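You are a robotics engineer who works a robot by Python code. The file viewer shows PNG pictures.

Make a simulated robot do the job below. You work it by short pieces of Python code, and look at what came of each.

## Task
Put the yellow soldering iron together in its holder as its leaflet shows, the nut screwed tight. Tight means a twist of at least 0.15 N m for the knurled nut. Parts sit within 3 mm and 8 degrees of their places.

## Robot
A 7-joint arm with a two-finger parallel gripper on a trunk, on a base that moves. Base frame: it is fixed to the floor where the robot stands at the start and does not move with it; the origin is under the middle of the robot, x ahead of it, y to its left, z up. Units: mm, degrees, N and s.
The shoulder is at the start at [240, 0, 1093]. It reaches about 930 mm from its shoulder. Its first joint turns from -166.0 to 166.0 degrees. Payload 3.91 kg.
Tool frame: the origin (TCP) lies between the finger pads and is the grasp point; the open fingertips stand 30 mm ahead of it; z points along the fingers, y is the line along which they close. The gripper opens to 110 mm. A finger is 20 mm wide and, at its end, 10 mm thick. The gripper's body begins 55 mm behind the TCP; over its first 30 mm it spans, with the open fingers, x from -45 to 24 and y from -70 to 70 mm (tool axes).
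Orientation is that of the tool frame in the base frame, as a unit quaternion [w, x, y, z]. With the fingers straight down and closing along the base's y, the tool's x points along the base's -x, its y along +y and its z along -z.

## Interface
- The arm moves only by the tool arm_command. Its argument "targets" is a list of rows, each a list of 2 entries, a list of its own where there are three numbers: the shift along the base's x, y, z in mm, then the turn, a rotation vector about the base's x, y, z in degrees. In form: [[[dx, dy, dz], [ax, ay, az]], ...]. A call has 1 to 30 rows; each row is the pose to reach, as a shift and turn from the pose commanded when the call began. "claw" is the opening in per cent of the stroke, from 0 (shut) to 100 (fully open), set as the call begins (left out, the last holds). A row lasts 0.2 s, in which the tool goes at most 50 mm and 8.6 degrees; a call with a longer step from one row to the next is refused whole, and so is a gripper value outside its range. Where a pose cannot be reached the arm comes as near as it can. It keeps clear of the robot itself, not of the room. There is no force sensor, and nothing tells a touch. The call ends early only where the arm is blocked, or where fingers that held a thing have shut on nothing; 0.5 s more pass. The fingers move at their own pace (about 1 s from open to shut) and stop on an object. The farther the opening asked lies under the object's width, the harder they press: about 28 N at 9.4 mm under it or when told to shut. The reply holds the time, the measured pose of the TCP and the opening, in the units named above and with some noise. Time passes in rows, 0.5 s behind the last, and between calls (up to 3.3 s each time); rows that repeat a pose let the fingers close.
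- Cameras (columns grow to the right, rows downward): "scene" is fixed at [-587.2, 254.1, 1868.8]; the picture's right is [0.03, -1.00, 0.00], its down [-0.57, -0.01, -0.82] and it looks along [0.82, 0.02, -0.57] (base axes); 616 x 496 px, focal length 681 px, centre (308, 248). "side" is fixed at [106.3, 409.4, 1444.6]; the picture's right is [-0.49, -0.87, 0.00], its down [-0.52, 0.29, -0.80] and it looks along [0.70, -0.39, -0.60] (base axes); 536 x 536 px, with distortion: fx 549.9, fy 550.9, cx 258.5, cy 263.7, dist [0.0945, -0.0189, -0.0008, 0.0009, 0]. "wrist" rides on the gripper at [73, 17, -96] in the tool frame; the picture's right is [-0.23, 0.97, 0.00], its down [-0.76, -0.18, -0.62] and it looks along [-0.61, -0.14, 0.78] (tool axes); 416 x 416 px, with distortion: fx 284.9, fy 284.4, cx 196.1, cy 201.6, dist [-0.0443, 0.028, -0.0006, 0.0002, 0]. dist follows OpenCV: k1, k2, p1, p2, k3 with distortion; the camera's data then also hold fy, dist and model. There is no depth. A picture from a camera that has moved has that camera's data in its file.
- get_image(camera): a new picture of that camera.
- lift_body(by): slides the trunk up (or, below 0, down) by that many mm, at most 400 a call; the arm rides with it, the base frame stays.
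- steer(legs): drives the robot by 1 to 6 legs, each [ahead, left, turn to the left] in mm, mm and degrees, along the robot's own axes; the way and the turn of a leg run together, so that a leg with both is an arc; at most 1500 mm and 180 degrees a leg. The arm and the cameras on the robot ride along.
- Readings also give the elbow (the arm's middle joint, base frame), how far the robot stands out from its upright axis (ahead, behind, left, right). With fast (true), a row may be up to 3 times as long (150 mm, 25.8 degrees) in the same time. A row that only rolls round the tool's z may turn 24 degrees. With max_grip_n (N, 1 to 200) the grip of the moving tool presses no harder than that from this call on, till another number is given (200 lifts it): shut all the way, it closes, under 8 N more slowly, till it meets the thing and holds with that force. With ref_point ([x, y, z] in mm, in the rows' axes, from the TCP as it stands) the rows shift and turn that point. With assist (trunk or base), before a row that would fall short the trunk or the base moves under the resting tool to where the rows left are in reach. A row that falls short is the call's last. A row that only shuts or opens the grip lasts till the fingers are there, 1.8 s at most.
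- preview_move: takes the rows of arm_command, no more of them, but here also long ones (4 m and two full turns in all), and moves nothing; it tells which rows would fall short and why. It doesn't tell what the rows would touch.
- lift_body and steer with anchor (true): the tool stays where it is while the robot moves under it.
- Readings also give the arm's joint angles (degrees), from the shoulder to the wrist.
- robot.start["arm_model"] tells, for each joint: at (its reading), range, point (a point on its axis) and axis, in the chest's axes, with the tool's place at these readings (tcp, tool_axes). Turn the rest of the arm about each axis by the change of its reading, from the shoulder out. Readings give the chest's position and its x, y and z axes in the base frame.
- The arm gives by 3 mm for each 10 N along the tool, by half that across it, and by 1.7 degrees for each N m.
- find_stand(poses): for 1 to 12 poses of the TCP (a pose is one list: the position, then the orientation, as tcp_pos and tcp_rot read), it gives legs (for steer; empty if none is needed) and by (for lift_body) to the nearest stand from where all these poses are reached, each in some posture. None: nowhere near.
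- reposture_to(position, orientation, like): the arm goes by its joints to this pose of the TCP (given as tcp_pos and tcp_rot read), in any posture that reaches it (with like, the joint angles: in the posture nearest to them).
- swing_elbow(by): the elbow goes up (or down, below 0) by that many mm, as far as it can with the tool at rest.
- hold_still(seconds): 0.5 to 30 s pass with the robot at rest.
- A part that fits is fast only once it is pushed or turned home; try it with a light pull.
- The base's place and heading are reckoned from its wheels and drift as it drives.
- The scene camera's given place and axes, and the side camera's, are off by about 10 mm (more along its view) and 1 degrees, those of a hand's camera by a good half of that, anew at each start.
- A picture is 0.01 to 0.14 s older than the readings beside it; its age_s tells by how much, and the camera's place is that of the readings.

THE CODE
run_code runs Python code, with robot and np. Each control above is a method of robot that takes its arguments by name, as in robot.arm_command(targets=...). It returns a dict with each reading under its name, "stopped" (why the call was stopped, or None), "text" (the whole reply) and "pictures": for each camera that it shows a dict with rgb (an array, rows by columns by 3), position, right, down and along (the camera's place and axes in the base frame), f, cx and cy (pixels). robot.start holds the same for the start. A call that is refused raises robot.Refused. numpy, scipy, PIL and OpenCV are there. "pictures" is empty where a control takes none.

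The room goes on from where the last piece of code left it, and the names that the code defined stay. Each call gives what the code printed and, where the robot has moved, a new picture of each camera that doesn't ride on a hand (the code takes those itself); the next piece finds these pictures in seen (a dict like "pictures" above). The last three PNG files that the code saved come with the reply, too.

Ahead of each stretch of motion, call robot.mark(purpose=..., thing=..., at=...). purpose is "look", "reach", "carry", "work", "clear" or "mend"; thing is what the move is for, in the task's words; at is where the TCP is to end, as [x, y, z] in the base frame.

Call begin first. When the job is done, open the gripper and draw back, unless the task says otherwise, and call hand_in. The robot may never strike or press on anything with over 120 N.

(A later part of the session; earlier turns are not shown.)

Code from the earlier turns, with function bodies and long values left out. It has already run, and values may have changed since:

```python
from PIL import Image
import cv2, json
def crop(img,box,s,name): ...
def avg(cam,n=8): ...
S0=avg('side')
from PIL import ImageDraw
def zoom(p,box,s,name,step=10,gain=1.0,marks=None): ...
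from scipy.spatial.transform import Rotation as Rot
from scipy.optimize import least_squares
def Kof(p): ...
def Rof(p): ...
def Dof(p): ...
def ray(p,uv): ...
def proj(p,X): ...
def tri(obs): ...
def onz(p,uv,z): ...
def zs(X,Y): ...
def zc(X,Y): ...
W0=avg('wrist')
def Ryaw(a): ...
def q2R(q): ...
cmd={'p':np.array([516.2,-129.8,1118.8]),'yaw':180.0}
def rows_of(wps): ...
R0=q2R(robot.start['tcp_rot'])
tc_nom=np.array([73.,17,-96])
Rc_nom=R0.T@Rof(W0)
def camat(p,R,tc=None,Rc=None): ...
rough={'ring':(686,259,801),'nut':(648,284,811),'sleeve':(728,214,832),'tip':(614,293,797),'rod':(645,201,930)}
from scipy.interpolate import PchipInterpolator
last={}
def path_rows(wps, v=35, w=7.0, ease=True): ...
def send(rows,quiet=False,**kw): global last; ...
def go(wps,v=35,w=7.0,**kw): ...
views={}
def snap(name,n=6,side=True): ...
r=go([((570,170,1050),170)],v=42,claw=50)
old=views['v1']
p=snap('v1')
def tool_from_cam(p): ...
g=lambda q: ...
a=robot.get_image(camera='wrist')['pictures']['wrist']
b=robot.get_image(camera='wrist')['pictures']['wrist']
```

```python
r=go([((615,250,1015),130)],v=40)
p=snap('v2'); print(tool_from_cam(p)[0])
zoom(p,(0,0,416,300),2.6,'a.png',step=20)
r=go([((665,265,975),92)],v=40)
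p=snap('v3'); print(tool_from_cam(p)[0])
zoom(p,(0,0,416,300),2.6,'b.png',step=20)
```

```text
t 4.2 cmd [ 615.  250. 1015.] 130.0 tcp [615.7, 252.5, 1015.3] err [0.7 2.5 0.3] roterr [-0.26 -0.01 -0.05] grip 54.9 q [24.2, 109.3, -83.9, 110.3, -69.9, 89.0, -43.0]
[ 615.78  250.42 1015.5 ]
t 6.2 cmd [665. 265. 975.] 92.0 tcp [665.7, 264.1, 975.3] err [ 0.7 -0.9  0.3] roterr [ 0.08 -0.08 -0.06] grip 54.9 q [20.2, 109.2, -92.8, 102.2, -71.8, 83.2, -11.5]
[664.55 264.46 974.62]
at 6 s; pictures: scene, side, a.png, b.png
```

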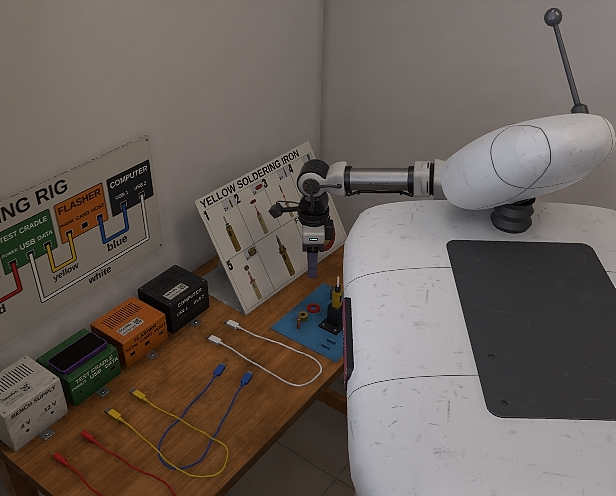

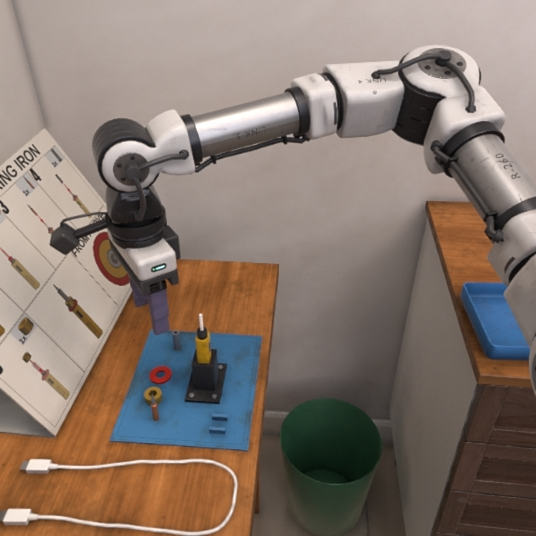

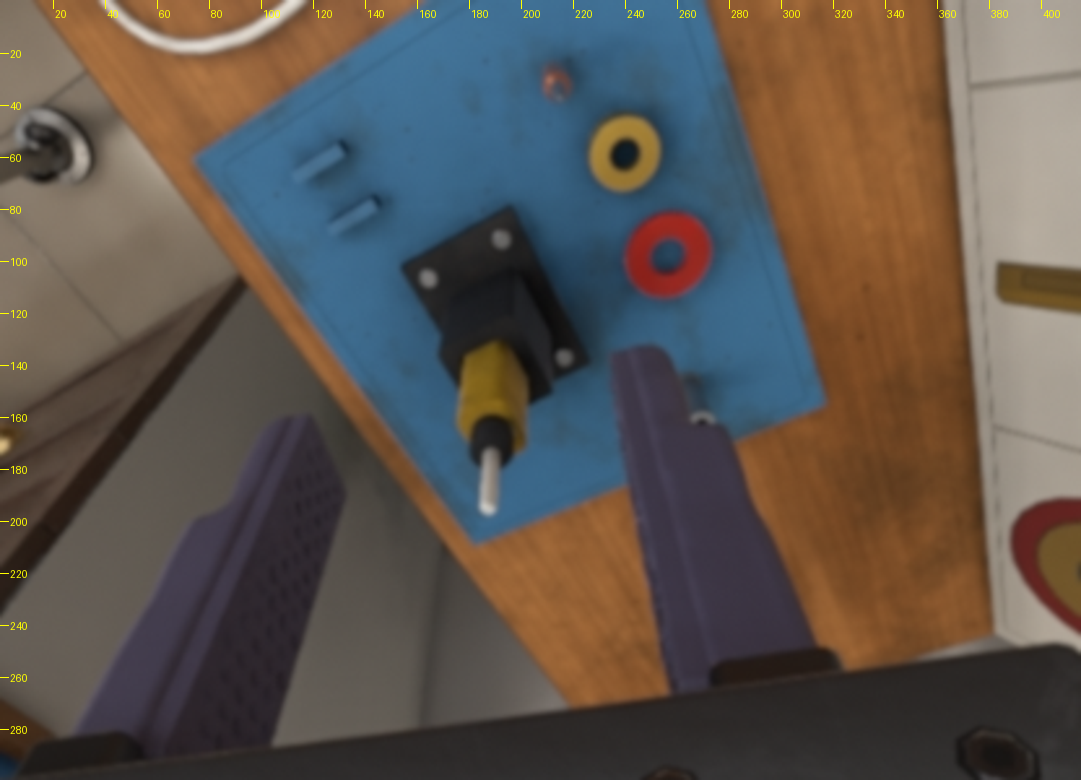

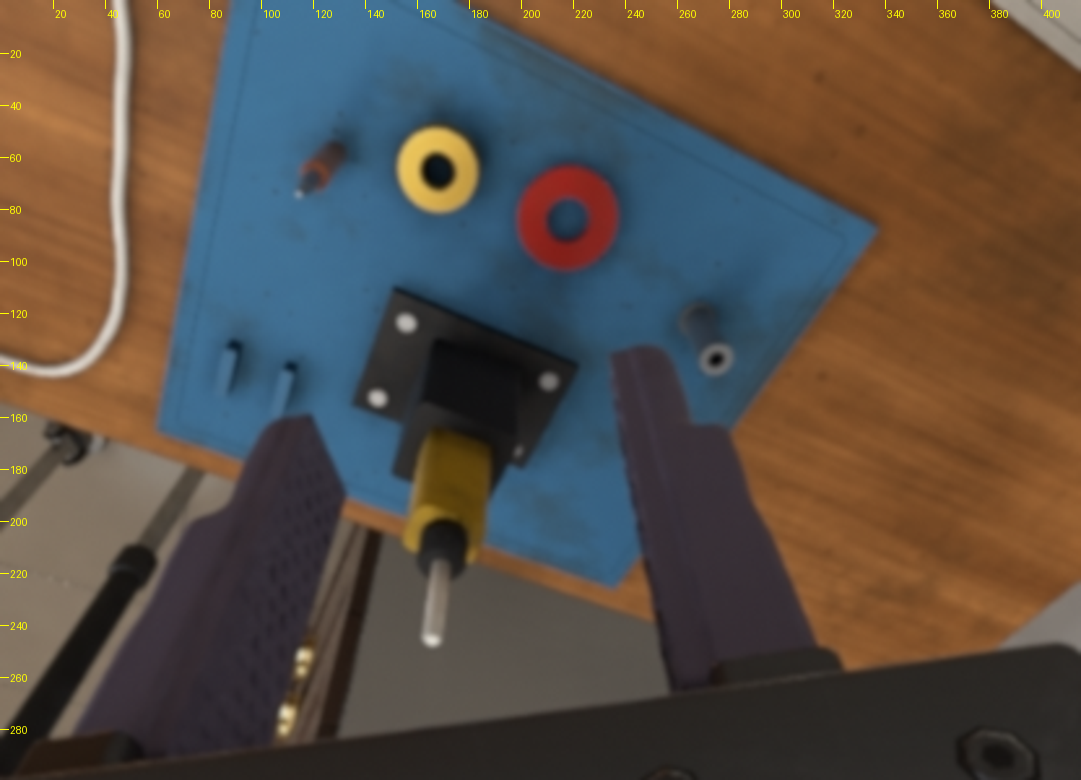

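```python
from scipy.ndimage import map_coordinates, gaussian_filter, label
def blob(p,uv,r=6,sign=1,ch=None):
    g=p['rgb'].mean(2) if ch is None else p['rgb']@np.array(ch,float)
    g=g*sign; u,v=uv
    for it in range(3):
        xs=np.arange(-r,r+.01,.25); X,Y=np.meshgrid(xs,xs)
        a=map_coordinates(g,[v+Y,u+X],order=3); rr=np.hypot(X,Y)
        bg=np.median(a[(rr>r-1)&(rr<=r)]); pk=np.percentile(a[rr<r*.5],80)
        w=np.clip((a-bg)/(pk-bg)-.3,0,.3)*(rr<r)
        L,n=label(w>0); c=len(xs)//2
        if L[c,c]>0: w=w*(L==L[c,c])
        u+=(w*X).sum()/w.sum(); v+=(w*Y).sum()/w.sum()
    return np.array([u,v])
def edge_at(g,uv,nrm,L=3.,sign=0):
    s=np.arange(-L,L+.01,.125); a=map_coordinates(g,[uv[1]+s*nrm[1],uv[0]+s*nrm[0]],order=1)
    d=gaussian_filter(a,4,order=1,mode='nearest')*8
    d=np.abs(d) if sign==0 else d*sign
    i=np.argmax(d)
    if i<3 or i>len(s)-4 or d[i]<=0: return None,0
    w=np.clip(d-.6*d[i],0,None); Lb,n=label(w>0); w*=Lb==Lb[i]
    return np.array(uv)+np.array(nrm)*(w@s/w.sum()),d[i]
def corner(p,c,a,b,ch=(-1,0,1),rng=(4,30)):
    g=p['rgb']@np.array(ch,float); c=np.array(c,float); Ls=[]
    for e in (a,b):
        d=np.array(e)-c; D=np.linalg.norm(d); d/=D; n=np.array([-d[1],d[0]])
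        E=[edge_at(g,c+d*t,n)[0] for t in np.arange(rng[0],min(rng[1],D))]; E=np.array([x for x in E if x is not None])
        m=E.mean(0); nn=np.linalg.svd(E-m)[2][1]; Ls.append((nn,nn@m))
    return np.linalg.solve([Ls[0][0],Ls[1][0]],[Ls[0][1],Ls[1][1]])
views['v0']=W0
v1,v2,v3=views['v1'],views['v2'],views['v3']
f1=lambda X,Y:np.array([X/2.4-.5,Y/2.4-.5]); f2=lambda X,Y:np.array([X/2.6-.5,Y/2.6-.5])
OBS={}
OBS['v0']={'mFR':corner(W0,(348.3,135.8),(415,53),(415,166))}
OBS['v1']={'sNR':blob(v1,f1(562,202)),'sNL':blob(v1,f1(631,218)),'sFR':blob(v1,f1(530,313),5),'mNL':corner(v1,f1(906,78),f1(640,0),f1(700,465)),'mFR':corner(v1,f1(399,413),f1(471,0),f1(575,447)),
 'ring':blob(v1,f1(706,311),18,ch=(1,-1,0)),'nut':blob(v1,f1(748,231),16,ch=(1,0,-.5)),'tip':f1(786,175)}
OBS['v2']={'sNR':blob(v2,f2(428,278)),'sNL':blob(v2,f2(501,239)),'sFL':blob(v2,f2(564,357)),'mNR':corner(v2,f2(193,159),f2(440,0),f2(476,545)),'mFR':corner(v2,f2(476,545),f2(193,159),f2(620,487)),'mFL':corner(v2,f2(827,406),f2(745,438),f2(706,0)),
 'ring':blob(v2,f2(668,254),20,ch=(1,-1,0)),'nut':blob(v2,f2(625,153),19,ch=(1,0,-.5)),'rod':f2(488.5,507),'sleeve':f2(702,423)}
OBS['v3']={'sNR':blob(v3,f2(377,398)),'sNL':blob(v3,f2(406,323)),'sFL':blob(v3,f2(549,381)),'mNR':corner(v3,f2(157,430),f2(232,0),f2(238,460)),'mFR':corner(v3,f2(616,589),f2(490,546),f2(638,558)),'mFL':corner(v3,f2(880,229),f2(740,420),f2(455,0)),
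 'ring':blob(v3,f2(567,217),24,ch=(1,-1,0)),'nut':blob(v3,f2(438,169),21,ch=(1,0,-.5)),'rod':f2(432,639),'sleeve':blob(v3,f2(716,359),4.5,-1),'tip':f2(299,194)}
fs=lambda X,Y:np.array([90+X/4.5-.5,240+Y/4.5-.5])
mc={'mFL':fs(272,401),'mFR':fs(774,432),'mNR':fs(712,950),'mNL':fs(88,904)}
OBS['S']={'sNR':blob(S0,zs(677,769),4),'sNL':blob(S0,zs(493,759),4),'sFR':blob(S0,zs(724,535),3.5),
 'mFL':corner(S0,mc['mFL'],fs(360,406),mc['mNL']),'mFR':corner(S0,mc['mFR'],mc['mFL'],mc['mNR']),'mNR':corner(S0,mc['mNR'],mc['mFR'],mc['mNL']),'mNL':corner(S0,mc['mNL'],mc['mFL'],mc['mNR']),
 'ring':np.array(zs(244,593)),'nut':np.array(zs(183,744)),'rod':np.array(zs(565,117)),'sleeve':np.array(zs(365,260))}
def rv(v): return Rot.from_rotvec(v,degrees=True).as_matrix()
def sidecam(d,base=None):
    c=dict(S0 if base is None else base); M=rv(d[3:])@Rof(S0); c.update(position=S0['position']+d[:3],right=M[:,0],down=M[:,1],along=M[:,2]); return c
def BA(sp=.3,sr=.08,verbose=True):
    names=sorted({k for o in OBS.values() for k in o}); vs=[v for v in OBS if v!='S']
    X0=[tri([((S0 if v=='S' else views[v]),OBS[v][k]) for v in OBS if k in OBS[v]])[0] for k in names]
    T={v:tool_from_cam(views[v]) for v in vs}
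    def cams(x):
        tc=tc_nom+x[:3]; Rc=rv(x[3:6])@Rc_nom; C={'S':sidecam(x[6:12])}
        for i,v in enumerate(vs):
            d=x[12+6*i:18+6*i]; C[v]=camat(T[v][0]+d[:3],rv(d[3:])@T[v][1],tc,Rc)
        return C
    n0=12+6*len(vs)
    def res(x):
        C=cams(x); X=dict(zip(names,x[n0:].reshape(-1,3))); o=[]
        for v in OBS:
            for k,uv in OBS[v].items(): o+=list((proj(C[v],X[k])[0]-uv)/(.15 if k[0]=='m' or k[:2] in('sN','sF') else .4))
        o+=list(x[:3]/4)+list(x[3:6]/.5)+list(x[6:9]/10)+list(x[9:12]/1)
        o+=list((x[12:n0].reshape(-1,6)/np.array([sp]*3+[sr]*3)).ravel())
        for grp in (['mFL','mFR','mNL','mNR'],['sFL','sFR','sNL','sNR']):
            z=np.array([X[k][2] for k in grp]); o+=list((z-z.mean())/.1)
        return np.array(o)
    s=least_squares(res,np.r_[np.zeros(n0),np.ravel(X0)],loss='soft_l1',f_scale=2)
    x=s.x; sd=np.sqrt(np.diag(np.linalg.inv(s.jac.T@s.jac))); C=cams(x); X=dict(zip(names,x[n0:].reshape(-1,3)))
    if verbose:
        print('cost',s.cost,len(s.fun)-len(x),'he',x[:6],sd[:6],'\nside',x[6:12]); print(x[12:n0].reshape(-1,6))
        for i,k in enumerate(names): print(k,X[k],sd[n0+3*i:n0+3*i+3],{v:(proj(C[v],X[k])[0]-OBS[v][k]).round(1).tolist() for v in OBS if k in OBS[v]})
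    return x,C,X
xb,CB,XB=BA()
```

```text
cost 16.87222389597388 51 he [-3.41  9.91  0.59  0.44  0.29  0.21] [1.   0.97 3.75 0.1  0.14 0.18] 
side [-0.93  8.05  4.45  0.17 -0.55 -0.86]
[[ 0.06  0.01  0.04  0.02 -0.03 -0.01]
 [-0.1  -0.11 -0.05 -0.04  0.03 -0.  ]
 [ 0.11  0.23 -0.03  0.01 -0.01  0.01]
 [-0.07 -0.13  0.03  0.02 -0.   -0.  ]]
mFL [799.54 234.42 802.41] [0.71 0.62 4.  ] {'v2': [-0.1, -0.1], 'v3': [0.1, 0.0], 'S': [0.0, 0.0]}
mFR [688.24  79.02 802.38] [0.54 0.54 4.  ] {'v0': [0.0, 0.0], 'v1': [-0.1, -0.1], 'v2': [0.0, 0.1], 'v3': [-0.1, -0.0], 'S': [-0.1, -0.0]}
mNL [618.74 363.53 802.39] [0.9  1.04 4.  ] {'v1': [-0.1, -0.1], 'S': [-0.1, -0.1]}
mNR [507.51 207.   802.4 ] [0.97 0.87 3.99] {'v2': [-0.0, -0.0], 'v3': [0.0, 0.0], 'S': [-0.0, 0.0]}
nut [653.29 285.25 816.16] [0.7  0.77 4.07] {'v1': [0.4, 0.4], 'v2': [-0.0, 0.0], 'v3': [0.0, 0.3], 'S': [-0.1, 1.1]}
ring [691.75 259.49 805.98] [0.68 0.68 4.1 ] {'v1': [0.1, 0.4], 'v2': [0.1, -0.0], 'v3': [-0.0, 0.3], 'S': [-0.2, 0.7]}
rod [641.6  204.46 942.43] [0.61 0.67 3.87] {'v2': [0.0, -0.1], 'v3': [0.1, 0.2], 'S': [-0.0, 0.1]}
sFL [675.36 201.47 810.15] [0.53 0.54 3.99] {'v2': [0.0, 0.1], 'v3': [-0.1, -0.1]}
sFR [655.21 173.57 810.15] [0.57 0.53 3.99] {'v1': [0.1, -0.0], 'S': [0.1, -0.1]}
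sNL [627.61 235.32 810.15] [0.62 0.65 3.99] {'v1': [-0.1, 0.0], 'v2': [0.1, -0.1], 'v3': [-0.1, -0.0], 'S': [0.0, -0.2]}
sNR [607.84 207.4  810.18] [0.64 0.63 3.98] {'v1': [0.0, 0.0], 'v2': [-0.0, -0.0], 'v3': [0.0, -0.0], 'S': [0.1, 0.1]}
sleeve [733.97 212.94 837.94] [0.71 0.72 4.08] {'v2': [0.0, 0.0], 'v3': [-0.0, -0.0], 'S': [0.0, 0.0]}
tip [619.22 294.19 853.74] [0.74 0.84 3.98] {'v1': [0.1, -0.1], 'v3': [0.1, 0.1]}
at 6 s; pictures: none, as the robot has not moved
```

```python
tcE=tc_nom+xb[:3]; RcE=rv(xb[3:6])@Rc_nom
ct=camat(np.zeros(3),np.eye(3),tcE,RcE)
def fing(w,hw=10):
    o=[]
    for s in (1,-1):
        y=s*w/2; y2=s*(w/2+10)
        o.append([[hw,y,-30],[hw,y,30],[-hw,y,30],[-hw,y,-30]]); o.append([[hw,y,30],[hw,y2,30],[hw,y2,10]])
    return o
zoom(v1,(60,110,300,240),5,'a.png',gain=1.8,marks=[proj(ct,m) for m in fing(54.9)])
zoom(W0,(20,100,380,260),3.6,'b.png',gain=1.8,marks=[proj(ct,m) for m in fing(110)])
t,R=tool_from_cam(v1)
zoom(v1['side'],(195,230,295,310),11,'c.png',gain=1.5,marks=[proj(CB['S'],t+np.array(m)@R.T) for m in fing(54.9)])
```

```text
at 6 s; pictures: a.png, b.png, c.png
```

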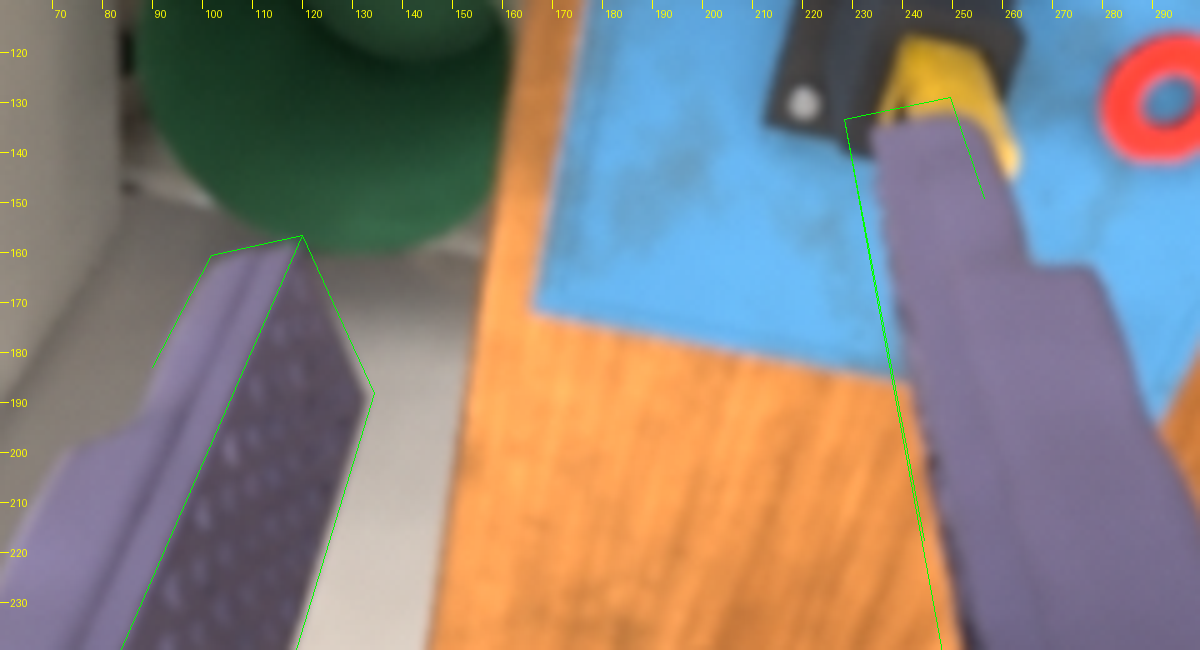

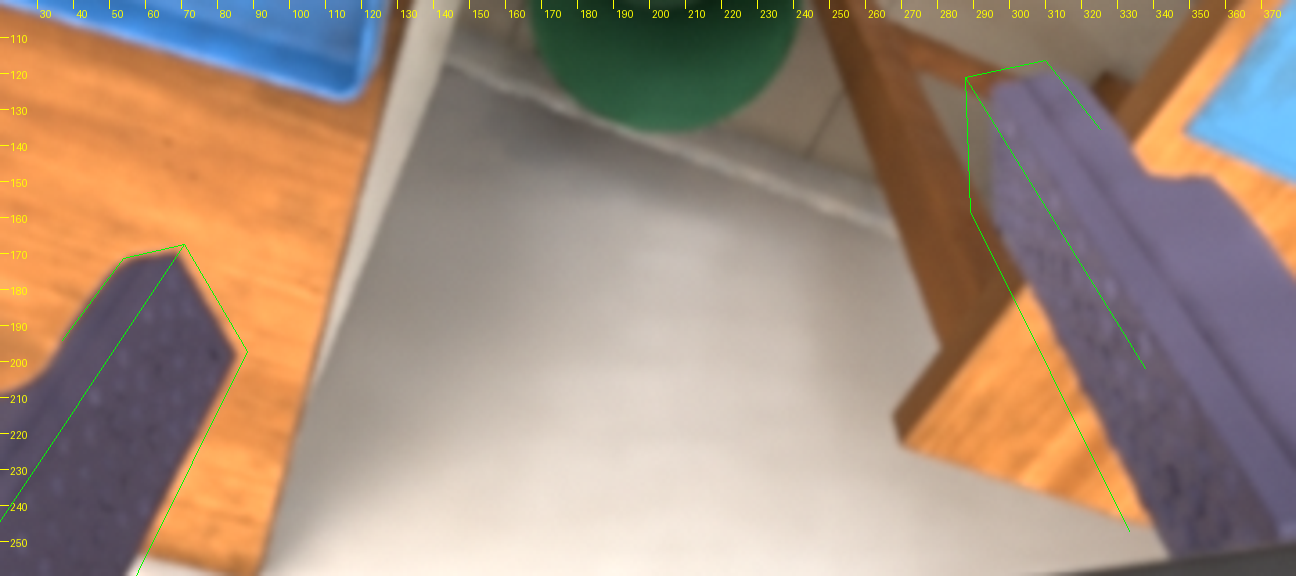

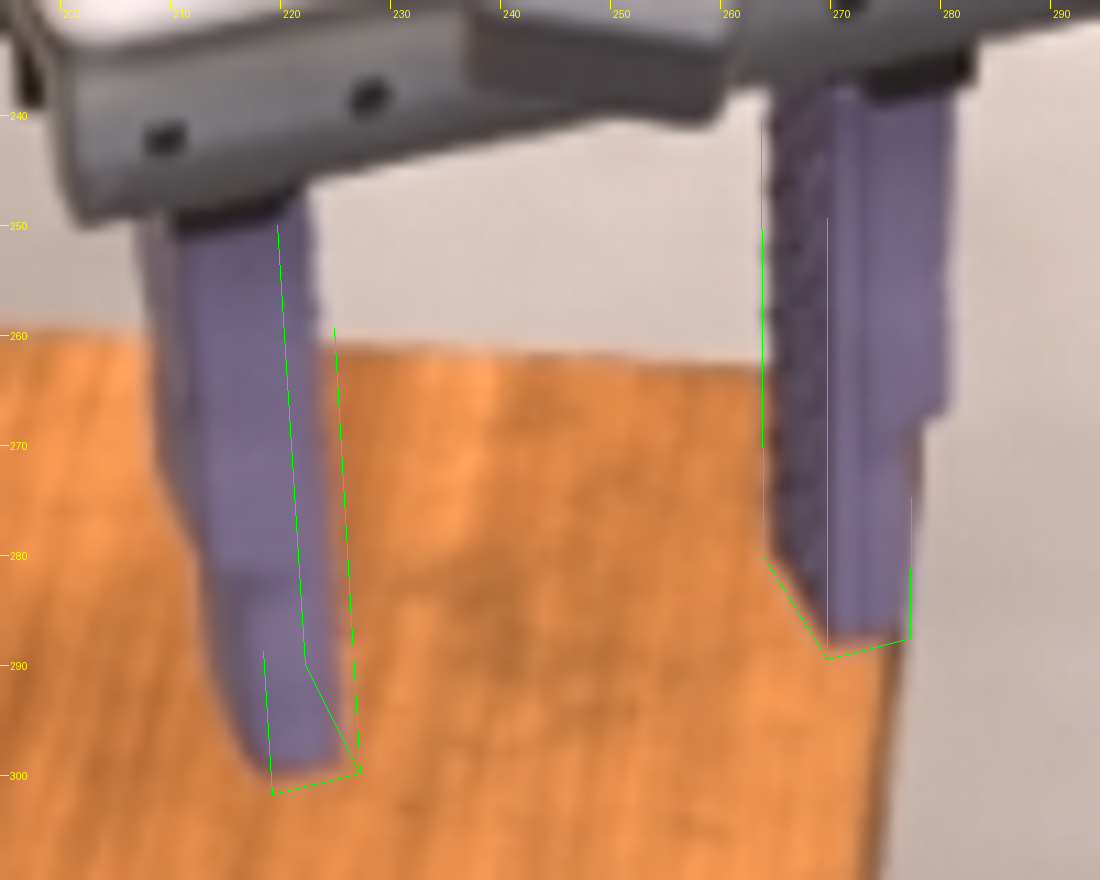

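```python
def cedge(p,uv,nrm,L=3.):
    s=np.arange(-L,L+.01,.125)
    a=np.stack([map_coordinates(p['rgb'][:,:,c],[uv[1]+s*nrm[1],uv[0]+s*nrm[0]],order=1) for c in range(3)],1)
    dv=a[-4:].mean(0)-a[:4].mean(0); 
    if np.linalg.norm(dv)<6: return None
    a=a@dv/np.linalg.norm(dv)
    d=gaussian_filter(a,4,order=1,mode='nearest'); i=np.argmax(d)
    if i<3 or i>len(s)-4: return None
    w=np.clip(d-.6*d[i],0,None); Lb,n=label(w>0); w*=Lb==Lb[i]
    return np.array(uv)+np.array(nrm)*(w@s/w.sum())
def seg_edge(p,a,b,L=3.5):
    a=np.array(a,float);b=np.array(b,float); d=b-a; D=np.linalg.norm(d); d/=D; n=np.array([-d[1],d[0]])
    E=[cedge(p,a+d*t,n,L) for t in np.linspace(0,D,max(4,int(D)))]; E=np.array([e for e in E if e is not None])
    t=(E-a)@d; k=np.polyfit(t,(E-a)@n,1)
    return [a+d*tt+n*np.polyval(k,tt) for tt in (np.percentile(t,15),np.percentile(t,85))]
ga=lambda X,Y:(60+X/5-.5,110+Y/5-.5); gb=lambda X,Y:(20+X/3.6-.5,100+Y/3.6-.5); gc=lambda X,Y:(195+X/11-.5,230+Y/11-.5)
# finger edges: (cam, width, side, kind, points); kind: 'tipx' inner tip edge, 'far'/'near' long edges, 'tipy' near tip edge
FE=[('T',55,-1,'tipx',seg_edge(v1,ga(312,278),ga(360,385))),('T',55,-1,'far',seg_edge(v1,ga(360,425),ga(295,635))),('T',55,-1,'tipy',seg_edge(v3,ga(255,252),ga(285,246))),
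    ('T',55,1,'near',seg_edge(v3,ga(875,155),ga(955,610))),('T',55,1,'tipy',seg_edge(v3,ga(883,126),ga(920,118))),
    ('T',110,-1,'tipx',seg_edge(W0,gb(185,262),gb(232,343))),('T',110,-1,'far',seg_edge(W0,gb(230,370),gb(135,555))),('T',110,-1,'tipy',seg_edge(W0,gb(148,256),gb(170,252))),
    ('T',110,1,'tipx',seg_edge(W0,gb(990,100),gb(992,195))),('T',110,1,'far',seg_edge(W0,gb(1005,245),gb(1140,510))),('T',110,1,'tipy',seg_edge(W0,gb(1000,85),gb(1028,79))),
    ('v1',55,-1,'far',seg_edge(v1['side'],gc(765,130),gc(765,530),2.5)),('v1',55,-1,'tipx',seg_edge(v1['side'],gc(778,562),gc(818,630),2.5)),('v1',55,-1,'tipy',seg_edge(v1['side'],gc(838,642),gc(872,637),2.5)),
    ('v1',55,1,'near',seg_edge(v1['side'],gc(312,220),gc(342,745),2.5)),('v1',55,1,'tipy',seg_edge(v1['side'],gc(298,775),gc(333,767),2.5))]
def fline(w,s,kind,hw,dg):
    y=s*(w/2+dg)
    return {'tipx':[[hw,y,30],[-hw,y,30]],'far':[[-hw,y,0],[-hw,y,30]],'near':[[hw,y,0],[hw,y,30]],'tipy':[[hw,y,30],[hw,y+s*5,30]],'tipyfar':[[-hw,y,30],[-hw,y+s*5,30]]}[kind]
def linedist(c,AB,uv):
    o,d=ray(c,uv); n=np.cross(AB[0]-o,AB[1]-o); return c['f']*d@n/np.linalg.norm(n)
def BA(sp=.3,sr=.08,verbose=True):
    names=sorted({k for o in OBS.values() for k in o}); vs=[v for v in OBS if v!='S']
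    X0=[XB[k] if k in XB else tri([((S0 if v=='S' else views[v]),OBS[v][k]) for v in OBS if k in OBS[v]])[0] for k in names]
    T={v:tool_from_cam(views[v]) for v in vs}
    def cams(x):
        tc=tc_nom+x[:3]; Rc=rv(x[3:6])@Rc_nom; C={'S':sidecam(x[6:12]),'T':camat(np.zeros(3),np.eye(3),tc,Rc)}
        for i,v in enumerate(vs):
            d=x[14+6*i:20+6*i]; t,R=T[v][0]+d[:3],rv(d[3:])@T[v][1]; C[v]=camat(t,R,tc,Rc); C[v]['tool']=(t,R)
        return C
    n0=14+6*len(vs)
    def fres(x,C):
        o=[]
        for cam,w,s,kind,E in FE:
            AB=np.array(fline(w,s,kind,10+x[12],x[13]),float)
            if cam!='T': t,R=C[cam]['tool']; AB=t+AB@R.T
            o+=[linedist(C['T' if cam=='T' else 'S'],AB,e) for e in E]
        return np.array(o)
    def res(x):
        C=cams(x); X=dict(zip(names,x[n0:].reshape(-1,3))); o=[]
        for v in OBS:
            ks=list(OBS[v]); sg=np.array([(.15 if k[0]=='m' or k[:2] in('sN','sF') else (1. if v=='S' and k in('nut','ring') else .4)) for k in ks])
            o+=list(((proj(C[v],[X[k] for k in ks])-np.array([OBS[v][k] for k in ks]))/sg[:,None]).ravel())
        o+=list(x[:3]/6)+list(x[3:6]/.6)+list(x[6:9]/10)+list(x[9:12]/1)+[x[12]/.5,x[13]/1]
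        o+=list((x[14:n0].reshape(-1,6)/np.array([sp]*3+[sr]*3)).ravel())
        o+=list(fres(x,C)/.4)
        for grp in (['mFL','mFR','mNL','mNR'],['sFL','sFR','sNL','sNR']):
            z=np.array([X[k][2] for k in grp]); o+=list((z-z.mean())/.1)
        return np.array(o)
    x0=np.r_[np.zeros(n0),np.ravel(X0)]; x0[:12]=xb[:12]
    s=least_squares(res,x0,loss='soft_l1',f_scale=2)
    x=s.x; sd=np.sqrt(np.diag(np.linalg.inv(s.jac.T@s.jac))); C=cams(x); X=dict(zip(names,x[n0:].reshape(-1,3)))
    if verbose:
        print('cost',s.cost,len(s.fun)-len(x),'he',x[:6],sd[:6],'\nside',x[6:12],'finger',x[12:14],'\n',fres(x,C)); 
        for i,v in enumerate(vs): print(v,x[14+6*i:20+6*i],'est-cmd',C[v]['tool'][0]-views[v]['cmd'][0] if 'cmd' in views[v] else '')
        for i,k in enumerate(names): print(k,X[k],sd[n0+3*i:n0+3*i+3],{v:(proj(C[v],X[k])[0]-OBS[v][k]).round(1).tolist() for v in OBS if k in OBS[v]})
    return x,C,X
xb,CB,XB=BA()
```

```text
cost 35.38348757722197 83 he [-4.47  8.16  5.33  0.53  0.14 -0.23] [0.33 0.26 0.54 0.08 0.11 0.08] 
side [ 2.95  1.92 -0.5   0.12 -0.38 -0.45] finger [-0.51  0.21] 
 [ 0.48 -0.25  0.03  0.15  0.25  0.02 -0.53 -2.64  0.23 -0.15 -0.22 -0.17  0.08  0.15  0.31 -0.03 -0.67 -0.45  0.26  0.56  0.27  0.21 -0.2  -0.22
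  0.25  0.11  0.08  0.24  0.34  0.31 -0.14 -0.12]
v0 [ 0.16  0.15  0.16  0.12 -0.12 -0.01] est-cmd 
v1 [-0.52 -0.09 -0.14 -0.02  0.09 -0.03] est-cmd [ 0.05 -0.5   1.11]
v2 [ 0.06  0.28 -0.14  0.02  0.03  0.03] est-cmd [0.84 0.69 0.35]
v3 [ 0.18 -0.36  0.12 -0.01 -0.06  0.02] est-cmd [-0.27 -0.9  -0.26]
mFL [797.76 234.06 800.31] [0.56 0.47 0.8 ] {'v2': [-0.1, -0.1], 'v3': [0.1, 0.0], 'S': [0.0, -0.0]}
mFR [688.71  78.7  800.28] [0.43 0.55 0.79] {'v0': [0.1, 0.1], 'v1': [-0.1, -0.1], 'v2': [-0.0, 0.1], 'v3': [-0.0, -0.1], 'S': [-0.1, -0.1]}
mNL [617.59 360.76 800.28] [0.46 0.64 0.8 ] {'v1': [0.0, -0.1], 'S': [-0.0, -0.1]}
mNR [508.39 204.5  800.33] [0.57 0.44 0.78] {'v2': [0.0, -0.0], 'v3': [0.1, 0.0], 'S': [-0.0, 0.1]}
nut [652.38 283.33 813.18] [0.39 0.47 1.05] {'v1': [0.2, 0.2], 'v2': [-0.1, -0.1], 'v3': [0.1, 0.1], 'S': [0.0, 1.5]}
ring [690.78 258.05 803.3 ] [0.45 0.49 1.17] {'v1': [0.0, 0.1], 'v2': [0.0, -0.1], 'v3': [0.0, 0.1], 'S': [-0.1, 1.0]}
rod [641.45 203.47 939.31] [0.31 0.49 0.64] {'v2': [0.1, -0.1], 'v3': [0.1, 0.3], 'S': [-0.1, 0.5]}
sFL [674.91 200.42 808.08] [0.34 0.41 0.72] {'v2': [0.0, 0.1], 'v3': [-0.1, -0.1]}
sFR [655.17 172.48 808.08] [0.4  0.42 0.72] {'v1': [0.0, -0.0], 'S': [0.1, -0.1]}
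sNL [627.3  233.62 808.07] [0.34 0.39 0.72] {'v1': [-0.1, 0.0], 'v2': [0.1, -0.1], 'v3': [-0.1, -0.0], 'S': [0.0, -0.1]}
sNR [607.9  205.75 808.11] [0.36 0.39 0.72] {'v1': [0.0, 0.1], 'v2': [-0.0, -0.0], 'v3': [0.0, 0.0], 'S': [0.1, 0.2]}
sleeve [732.95 212.31 835.6 ] [0.57 0.64 1.18] {'v2': [0.0, 0.0], 'v3': [-0.0, 0.0], 'S': [-0.0, 0.1]}
tip [618.54 292.06 851.11] [0.4  0.46 0.86] {'v1': [0.1, -0.1], 'v3': [0.1, 0.1]}
at 6 s; pictures: none, as the robot has not moved
```

```python
FE=[f for f in FE if not (f[0]=='T' and f[1]==55 and f[2]==1 and f[3]=='near')]
xb,CB,XB=BA()
def circ(c,r,z=None,n=48):
    a=np.linspace(0,2*np.pi,n+1); return np.stack([c[0]+r*np.cos(a),c[1]+r*np.sin(a),np.full(n+1,c[2] if z is None else z)],1)
def vplane(cam,img,xy,z0,z1,hw=20,s=8,gain=1.5):
    # picture rectified onto the upright plane through xy that faces the camera
    d=np.array(xy[:2])-cam['position'][:2]; d/=np.linalg.norm(d); u=np.array([d[1],-d[0],0])
    U,Z=np.meshgrid(np.arange(-hw,hw,1/s)+.5/s,np.arange(z1,z0,-1/s)-.5/s)
    X=np.stack([xy[0]+U*u[0],xy[1]+U*u[1],Z],-1); q=proj(cam,X.reshape(-1,3)).reshape(*U.shape,2).astype(np.float32)
    im=Image.fromarray(np.clip(cv2.remap(img.astype(np.float32),q[...,0],q[...,1],cv2.INTER_CUBIC)*gain,0,255).astype(np.uint8)); dr=ImageDraw.Draw(im)
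    for z in range(int(np.ceil(z0/5))*5,int(z1),5):
        Y=(z1-z)*s; dr.line([(0,Y),(8,Y)],fill=(255,255,0)); dr.text((10,Y-5),str(z),fill=(255,255,0)); dr.line([(hw*s-2,Y),(hw*s+2,Y)],fill=(0,255,0)); dr.line([(hw*s,Y-2),(hw*s,Y+2)],fill=(0,255,0))
    for x in range(-int(hw//5)*5,int(hw)+1,5): dr.line([((x+hw)*s,0),((x+hw)*s,8)],fill=(255,255,0))
    return im
def hcat(ims,name):
    o=Image.new('RGB',(sum(i.width for i in ims),max(i.height for i in ims))); x=0
    for i in ims: o.paste(i,(x,0)); x+=i.width
    o.save(name)
IM=lambda v:(S0 if v=='S' else views[v])['rgb']
hcat([vplane(CB[v],IM(v),XB['rod'],865,950,s=10) for v in ('S','v2','v3')],'a.png')
hcat([vplane(CB[v],IM(v),XB[k],780,865,hw=12,s=10) for k,v in (('tip','S'),('tip','v1'),('tip','v3'),('sleeve','S'),('sleeve','v3'))],'b.png')
def fitcirc(v,c,r,z,cam=None,img=None,L=2.5,arc=None):
    cam=CB[v] if cam is None else cam; p={'rgb':IM(v) if img is None else img}; c=np.array(c[:2],float)
    for it in range(3):
        a=np.radians(np.arange(0,360,5.) if arc is None else arc); D=np.stack([np.cos(a),np.sin(a),0*a],1); C=np.r_[c,z]
        q=proj(cam,C+r*D); t=proj(cam,C+r*D+.1*np.cross([0,0,1],D))-q; n=np.stack([t[:,1],-t[:,0]],1); n/=np.linalg.norm(n,axis=1)[:,None]
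        E=[cedge(p,qq,nn,L) for qq,nn in zip(q,n)]; E=np.array([onz(cam,e,z)[:2] for e in E if e is not None])
        s=least_squares(lambda x:np.linalg.norm(E-x[:2],axis=1)-x[2],np.r_[c,r],loss='soft_l1',f_scale=.15); c=s.x[:2]; r=s.x[2]
    return np.r_[c,2*r,np.std(s.fun),len(E)]
for v in ('v1','v2','v3'):
    print(v,'ring',fitcirc(v,XB['ring'],17,803.5),fitcirc(v,XB['ring'],7.5,803.5),'nut',fitcirc(v,XB['nut'],13,814),fitcirc(v,XB['nut'],5.5,814))
```

```text
cost 18.572280886845125 81 he [-3.85  7.94  4.25  0.46  0.16 -0.3 ] [0.34 0.25 0.55 0.07 0.1  0.08] 
side [ 0.66  2.31  0.86  0.13 -0.43 -0.4 ] finger [-0.37  0.72] 
 [ 0.35 -0.4   0.06  0.15  0.2  -0.03  0.21 -0.17 -0.02  0.   -0.18 -0.16  0.23 -0.1  -0.21 -0.03 -0.1   0.01  0.22  0.15  0.02  0.01  0.02 -0.12
 -0.01  0.15 -0.06 -0.06 -0.06 -0.04]
v0 [ 0.24  0.04  0.15  0.06 -0.18 -0.05] est-cmd 
v1 [-0.35 -0.09 -0.13 -0.03  0.08 -0.02] est-cmd [ 0.22 -0.5   1.11]
v2 [ 0.03  0.33 -0.12  0.02  0.04  0.01] est-cmd [0.81 0.74 0.38]
v3 [ 0.06 -0.27  0.1   0.02 -0.03  0.  ] est-cmd [-0.39 -0.8  -0.27]
mFL [798.05 234.74 800.54] [0.52 0.47 0.75] {'v2': [-0.1, -0.1], 'v3': [0.1, 0.0], 'S': [0.0, 0.0]}
mFR [688.77  79.   800.51] [0.41 0.52 0.75] {'v0': [0.0, 0.1], 'v1': [-0.1, -0.1], 'v2': [-0.0, 0.1], 'v3': [-0.1, -0.1], 'S': [-0.1, -0.0]}
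mNL [617.19 361.65 800.52] [0.46 0.64 0.75] {'v1': [-0.0, -0.0], 'S': [-0.0, -0.1]}
mNR [507.9  204.88 800.54] [0.56 0.42 0.74] {'v2': [0.0, -0.0], 'v3': [0.0, 0.0], 'S': [-0.0, 0.1]}
nut [652.17 284.01 813.45] [0.38 0.47 1.03] {'v1': [0.2, 0.2], 'v2': [-0.1, -0.1], 'v3': [0.1, 0.1], 'S': [0.0, 1.5]}
ring [690.7  258.72 803.55] [0.44 0.49 1.14] {'v1': [0.0, 0.2], 'v2': [0.0, -0.1], 'v3': [0.0, 0.1], 'S': [-0.1, 1.0]}
rod [641.22 203.83 939.9 ] [0.3  0.49 0.63] {'v2': [0.1, -0.1], 'v3': [0.1, 0.3], 'S': [-0.1, 0.4]}
sFL [674.85 200.9  808.3 ] [0.32 0.41 0.68] {'v2': [0.0, 0.1], 'v3': [-0.1, -0.1]}
sFR [655.08 172.89 808.29] [0.39 0.41 0.68] {'v1': [0.1, -0.0], 'S': [0.1, -0.1]}
sNL [627.07 234.15 808.29] [0.33 0.39 0.68] {'v1': [-0.1, 0.0], 'v2': [0.1, -0.1], 'v3': [-0.1, -0.0], 'S': [0.0, -0.1]}
sNR [607.65 206.19 808.33] [0.35 0.38 0.68] {'v1': [0.0, 0.1], 'v2': [-0.0, -0.0], 'v3': [0.0, 0.0], 'S': [0.1, 0.2]}
sleeve [733.03 212.86 835.94] [0.56 0.64 1.16] {'v2': [0.0, 0.0], 'v3': [-0.0, 0.0], 'S': [-0.0, 0.1]}
tip [618.21 292.7  851.49] [0.4  0.46 0.84] {'v1': [0.1, -0.2], 'v3': [0.1, 0.1]}
v1 ring [690.99 258.48  34.52   0.18  72.  ] [691.12 258.44  13.47   0.08  72.  ] nut [652.92 284.08  25.23   0.07  72.  ] [653.09 284.19  10.56   0.05  72.  ]
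v2 ring [691.05 257.92  34.66   0.08  72.  ] [691.01 257.87  13.9    0.09  72.  ] nut [652.68 283.51  25.42   0.09  72.  ] [652.74 283.5   10.6    0.05  72.  ]
v3 ring [690.62 257.97  34.53   0.06  72.  ] [690.57 257.9   14.26   0.05  72.  ] nut [652.12 283.56  25.37   0.07  72.  ] [652.14 283.51  10.73   0.07  72.  ]
at 6 s; pictures: a.png, b.png
```

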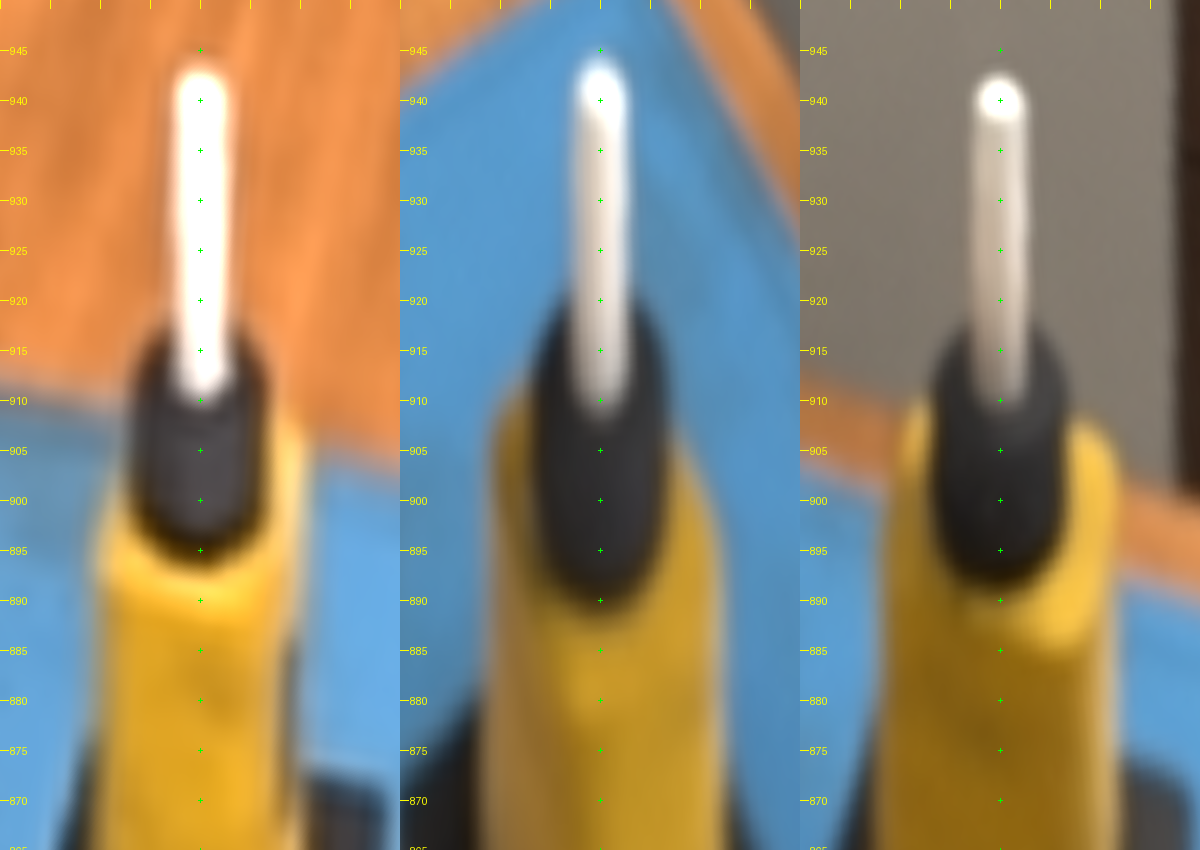

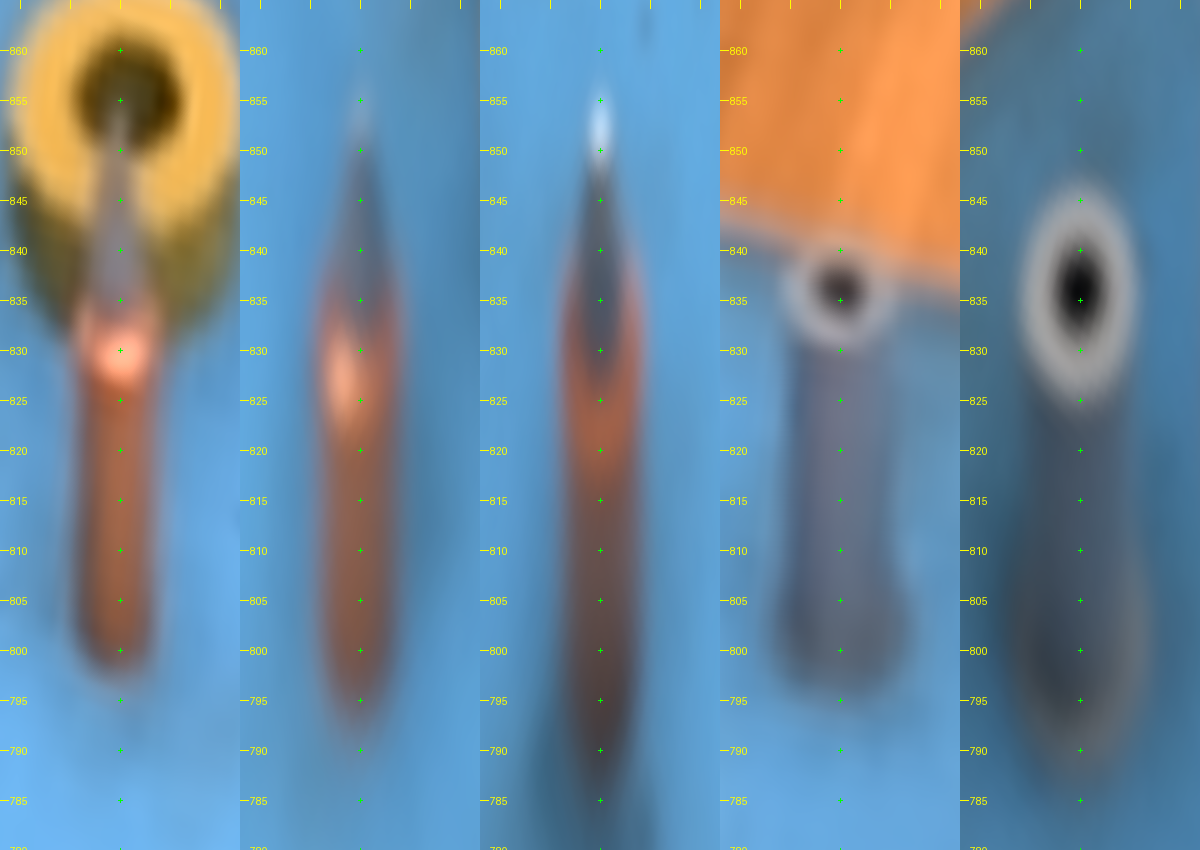

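```python
def est(p):
    t,R=tool_from_cam(p); c=camat(t,R,tc_nom+xb[:3],rv(xb[3:6])@Rc_nom); c['rgb']=p['rgb']; c['tool']=(t,R); return c
def rep(p):
    t,R=tool_from_cam(p); print('  cam-tool',t,'minus cmd',t-cmd['p'],'rot',Rot.from_matrix(R@Ryaw(cmd['yaw']).T).as_rotvec(degrees=True))
robot.mark(purpose='reach',thing='red ring',at=[690.7,258.2,831.5])
r=go([((686,260,925),50)],claw=39)
p=snap('v4'); rep(p)
zoom(p,(0,0,416,300),2.6,'a.png',step=20,marks=[proj(est(p),X) for X in XB.values()])
r=go([((690.7,258.2,858),20)])
p=snap('v5'); rep(p)
zoom(p,(0,0,416,300),2.6,'b.png',step=20,marks=[proj(est(p),X) for X in XB.values()])
```

```text
t 8.0 cmd [686. 260. 925.] 50.0 tcp [687.1, 259.6, 924.5] err [ 1.1 -0.4 -0.5] roterr [0.1  0.05 0.05] grip 42.7 q [18.8, 108.6, -100.8, 99.9, -73.0, 76.7, 27.2]
  cam-tool [684.6  260.16 925.96] minus cmd [-1.4   0.16  0.96] rot [0.02 0.17 0.18]
t 9.6 cmd [690.7 258.2 858. ] 20.0 tcp [690.9, 257.5, 858.3] err [ 0.2 -0.7  0.3] roterr [-0.04  0.23 -0.3 ] grip 42.7 q [16.4, 105.6, -108.6, 99.1, -76.4, 69.8, 58.0]
  cam-tool [689.77 258.72 857.75] minus cmd [-0.93  0.52 -0.25] rot [ 0.1   0.28 -0.33]
at 10 s; pictures: scene, side, a.png, b.png
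```

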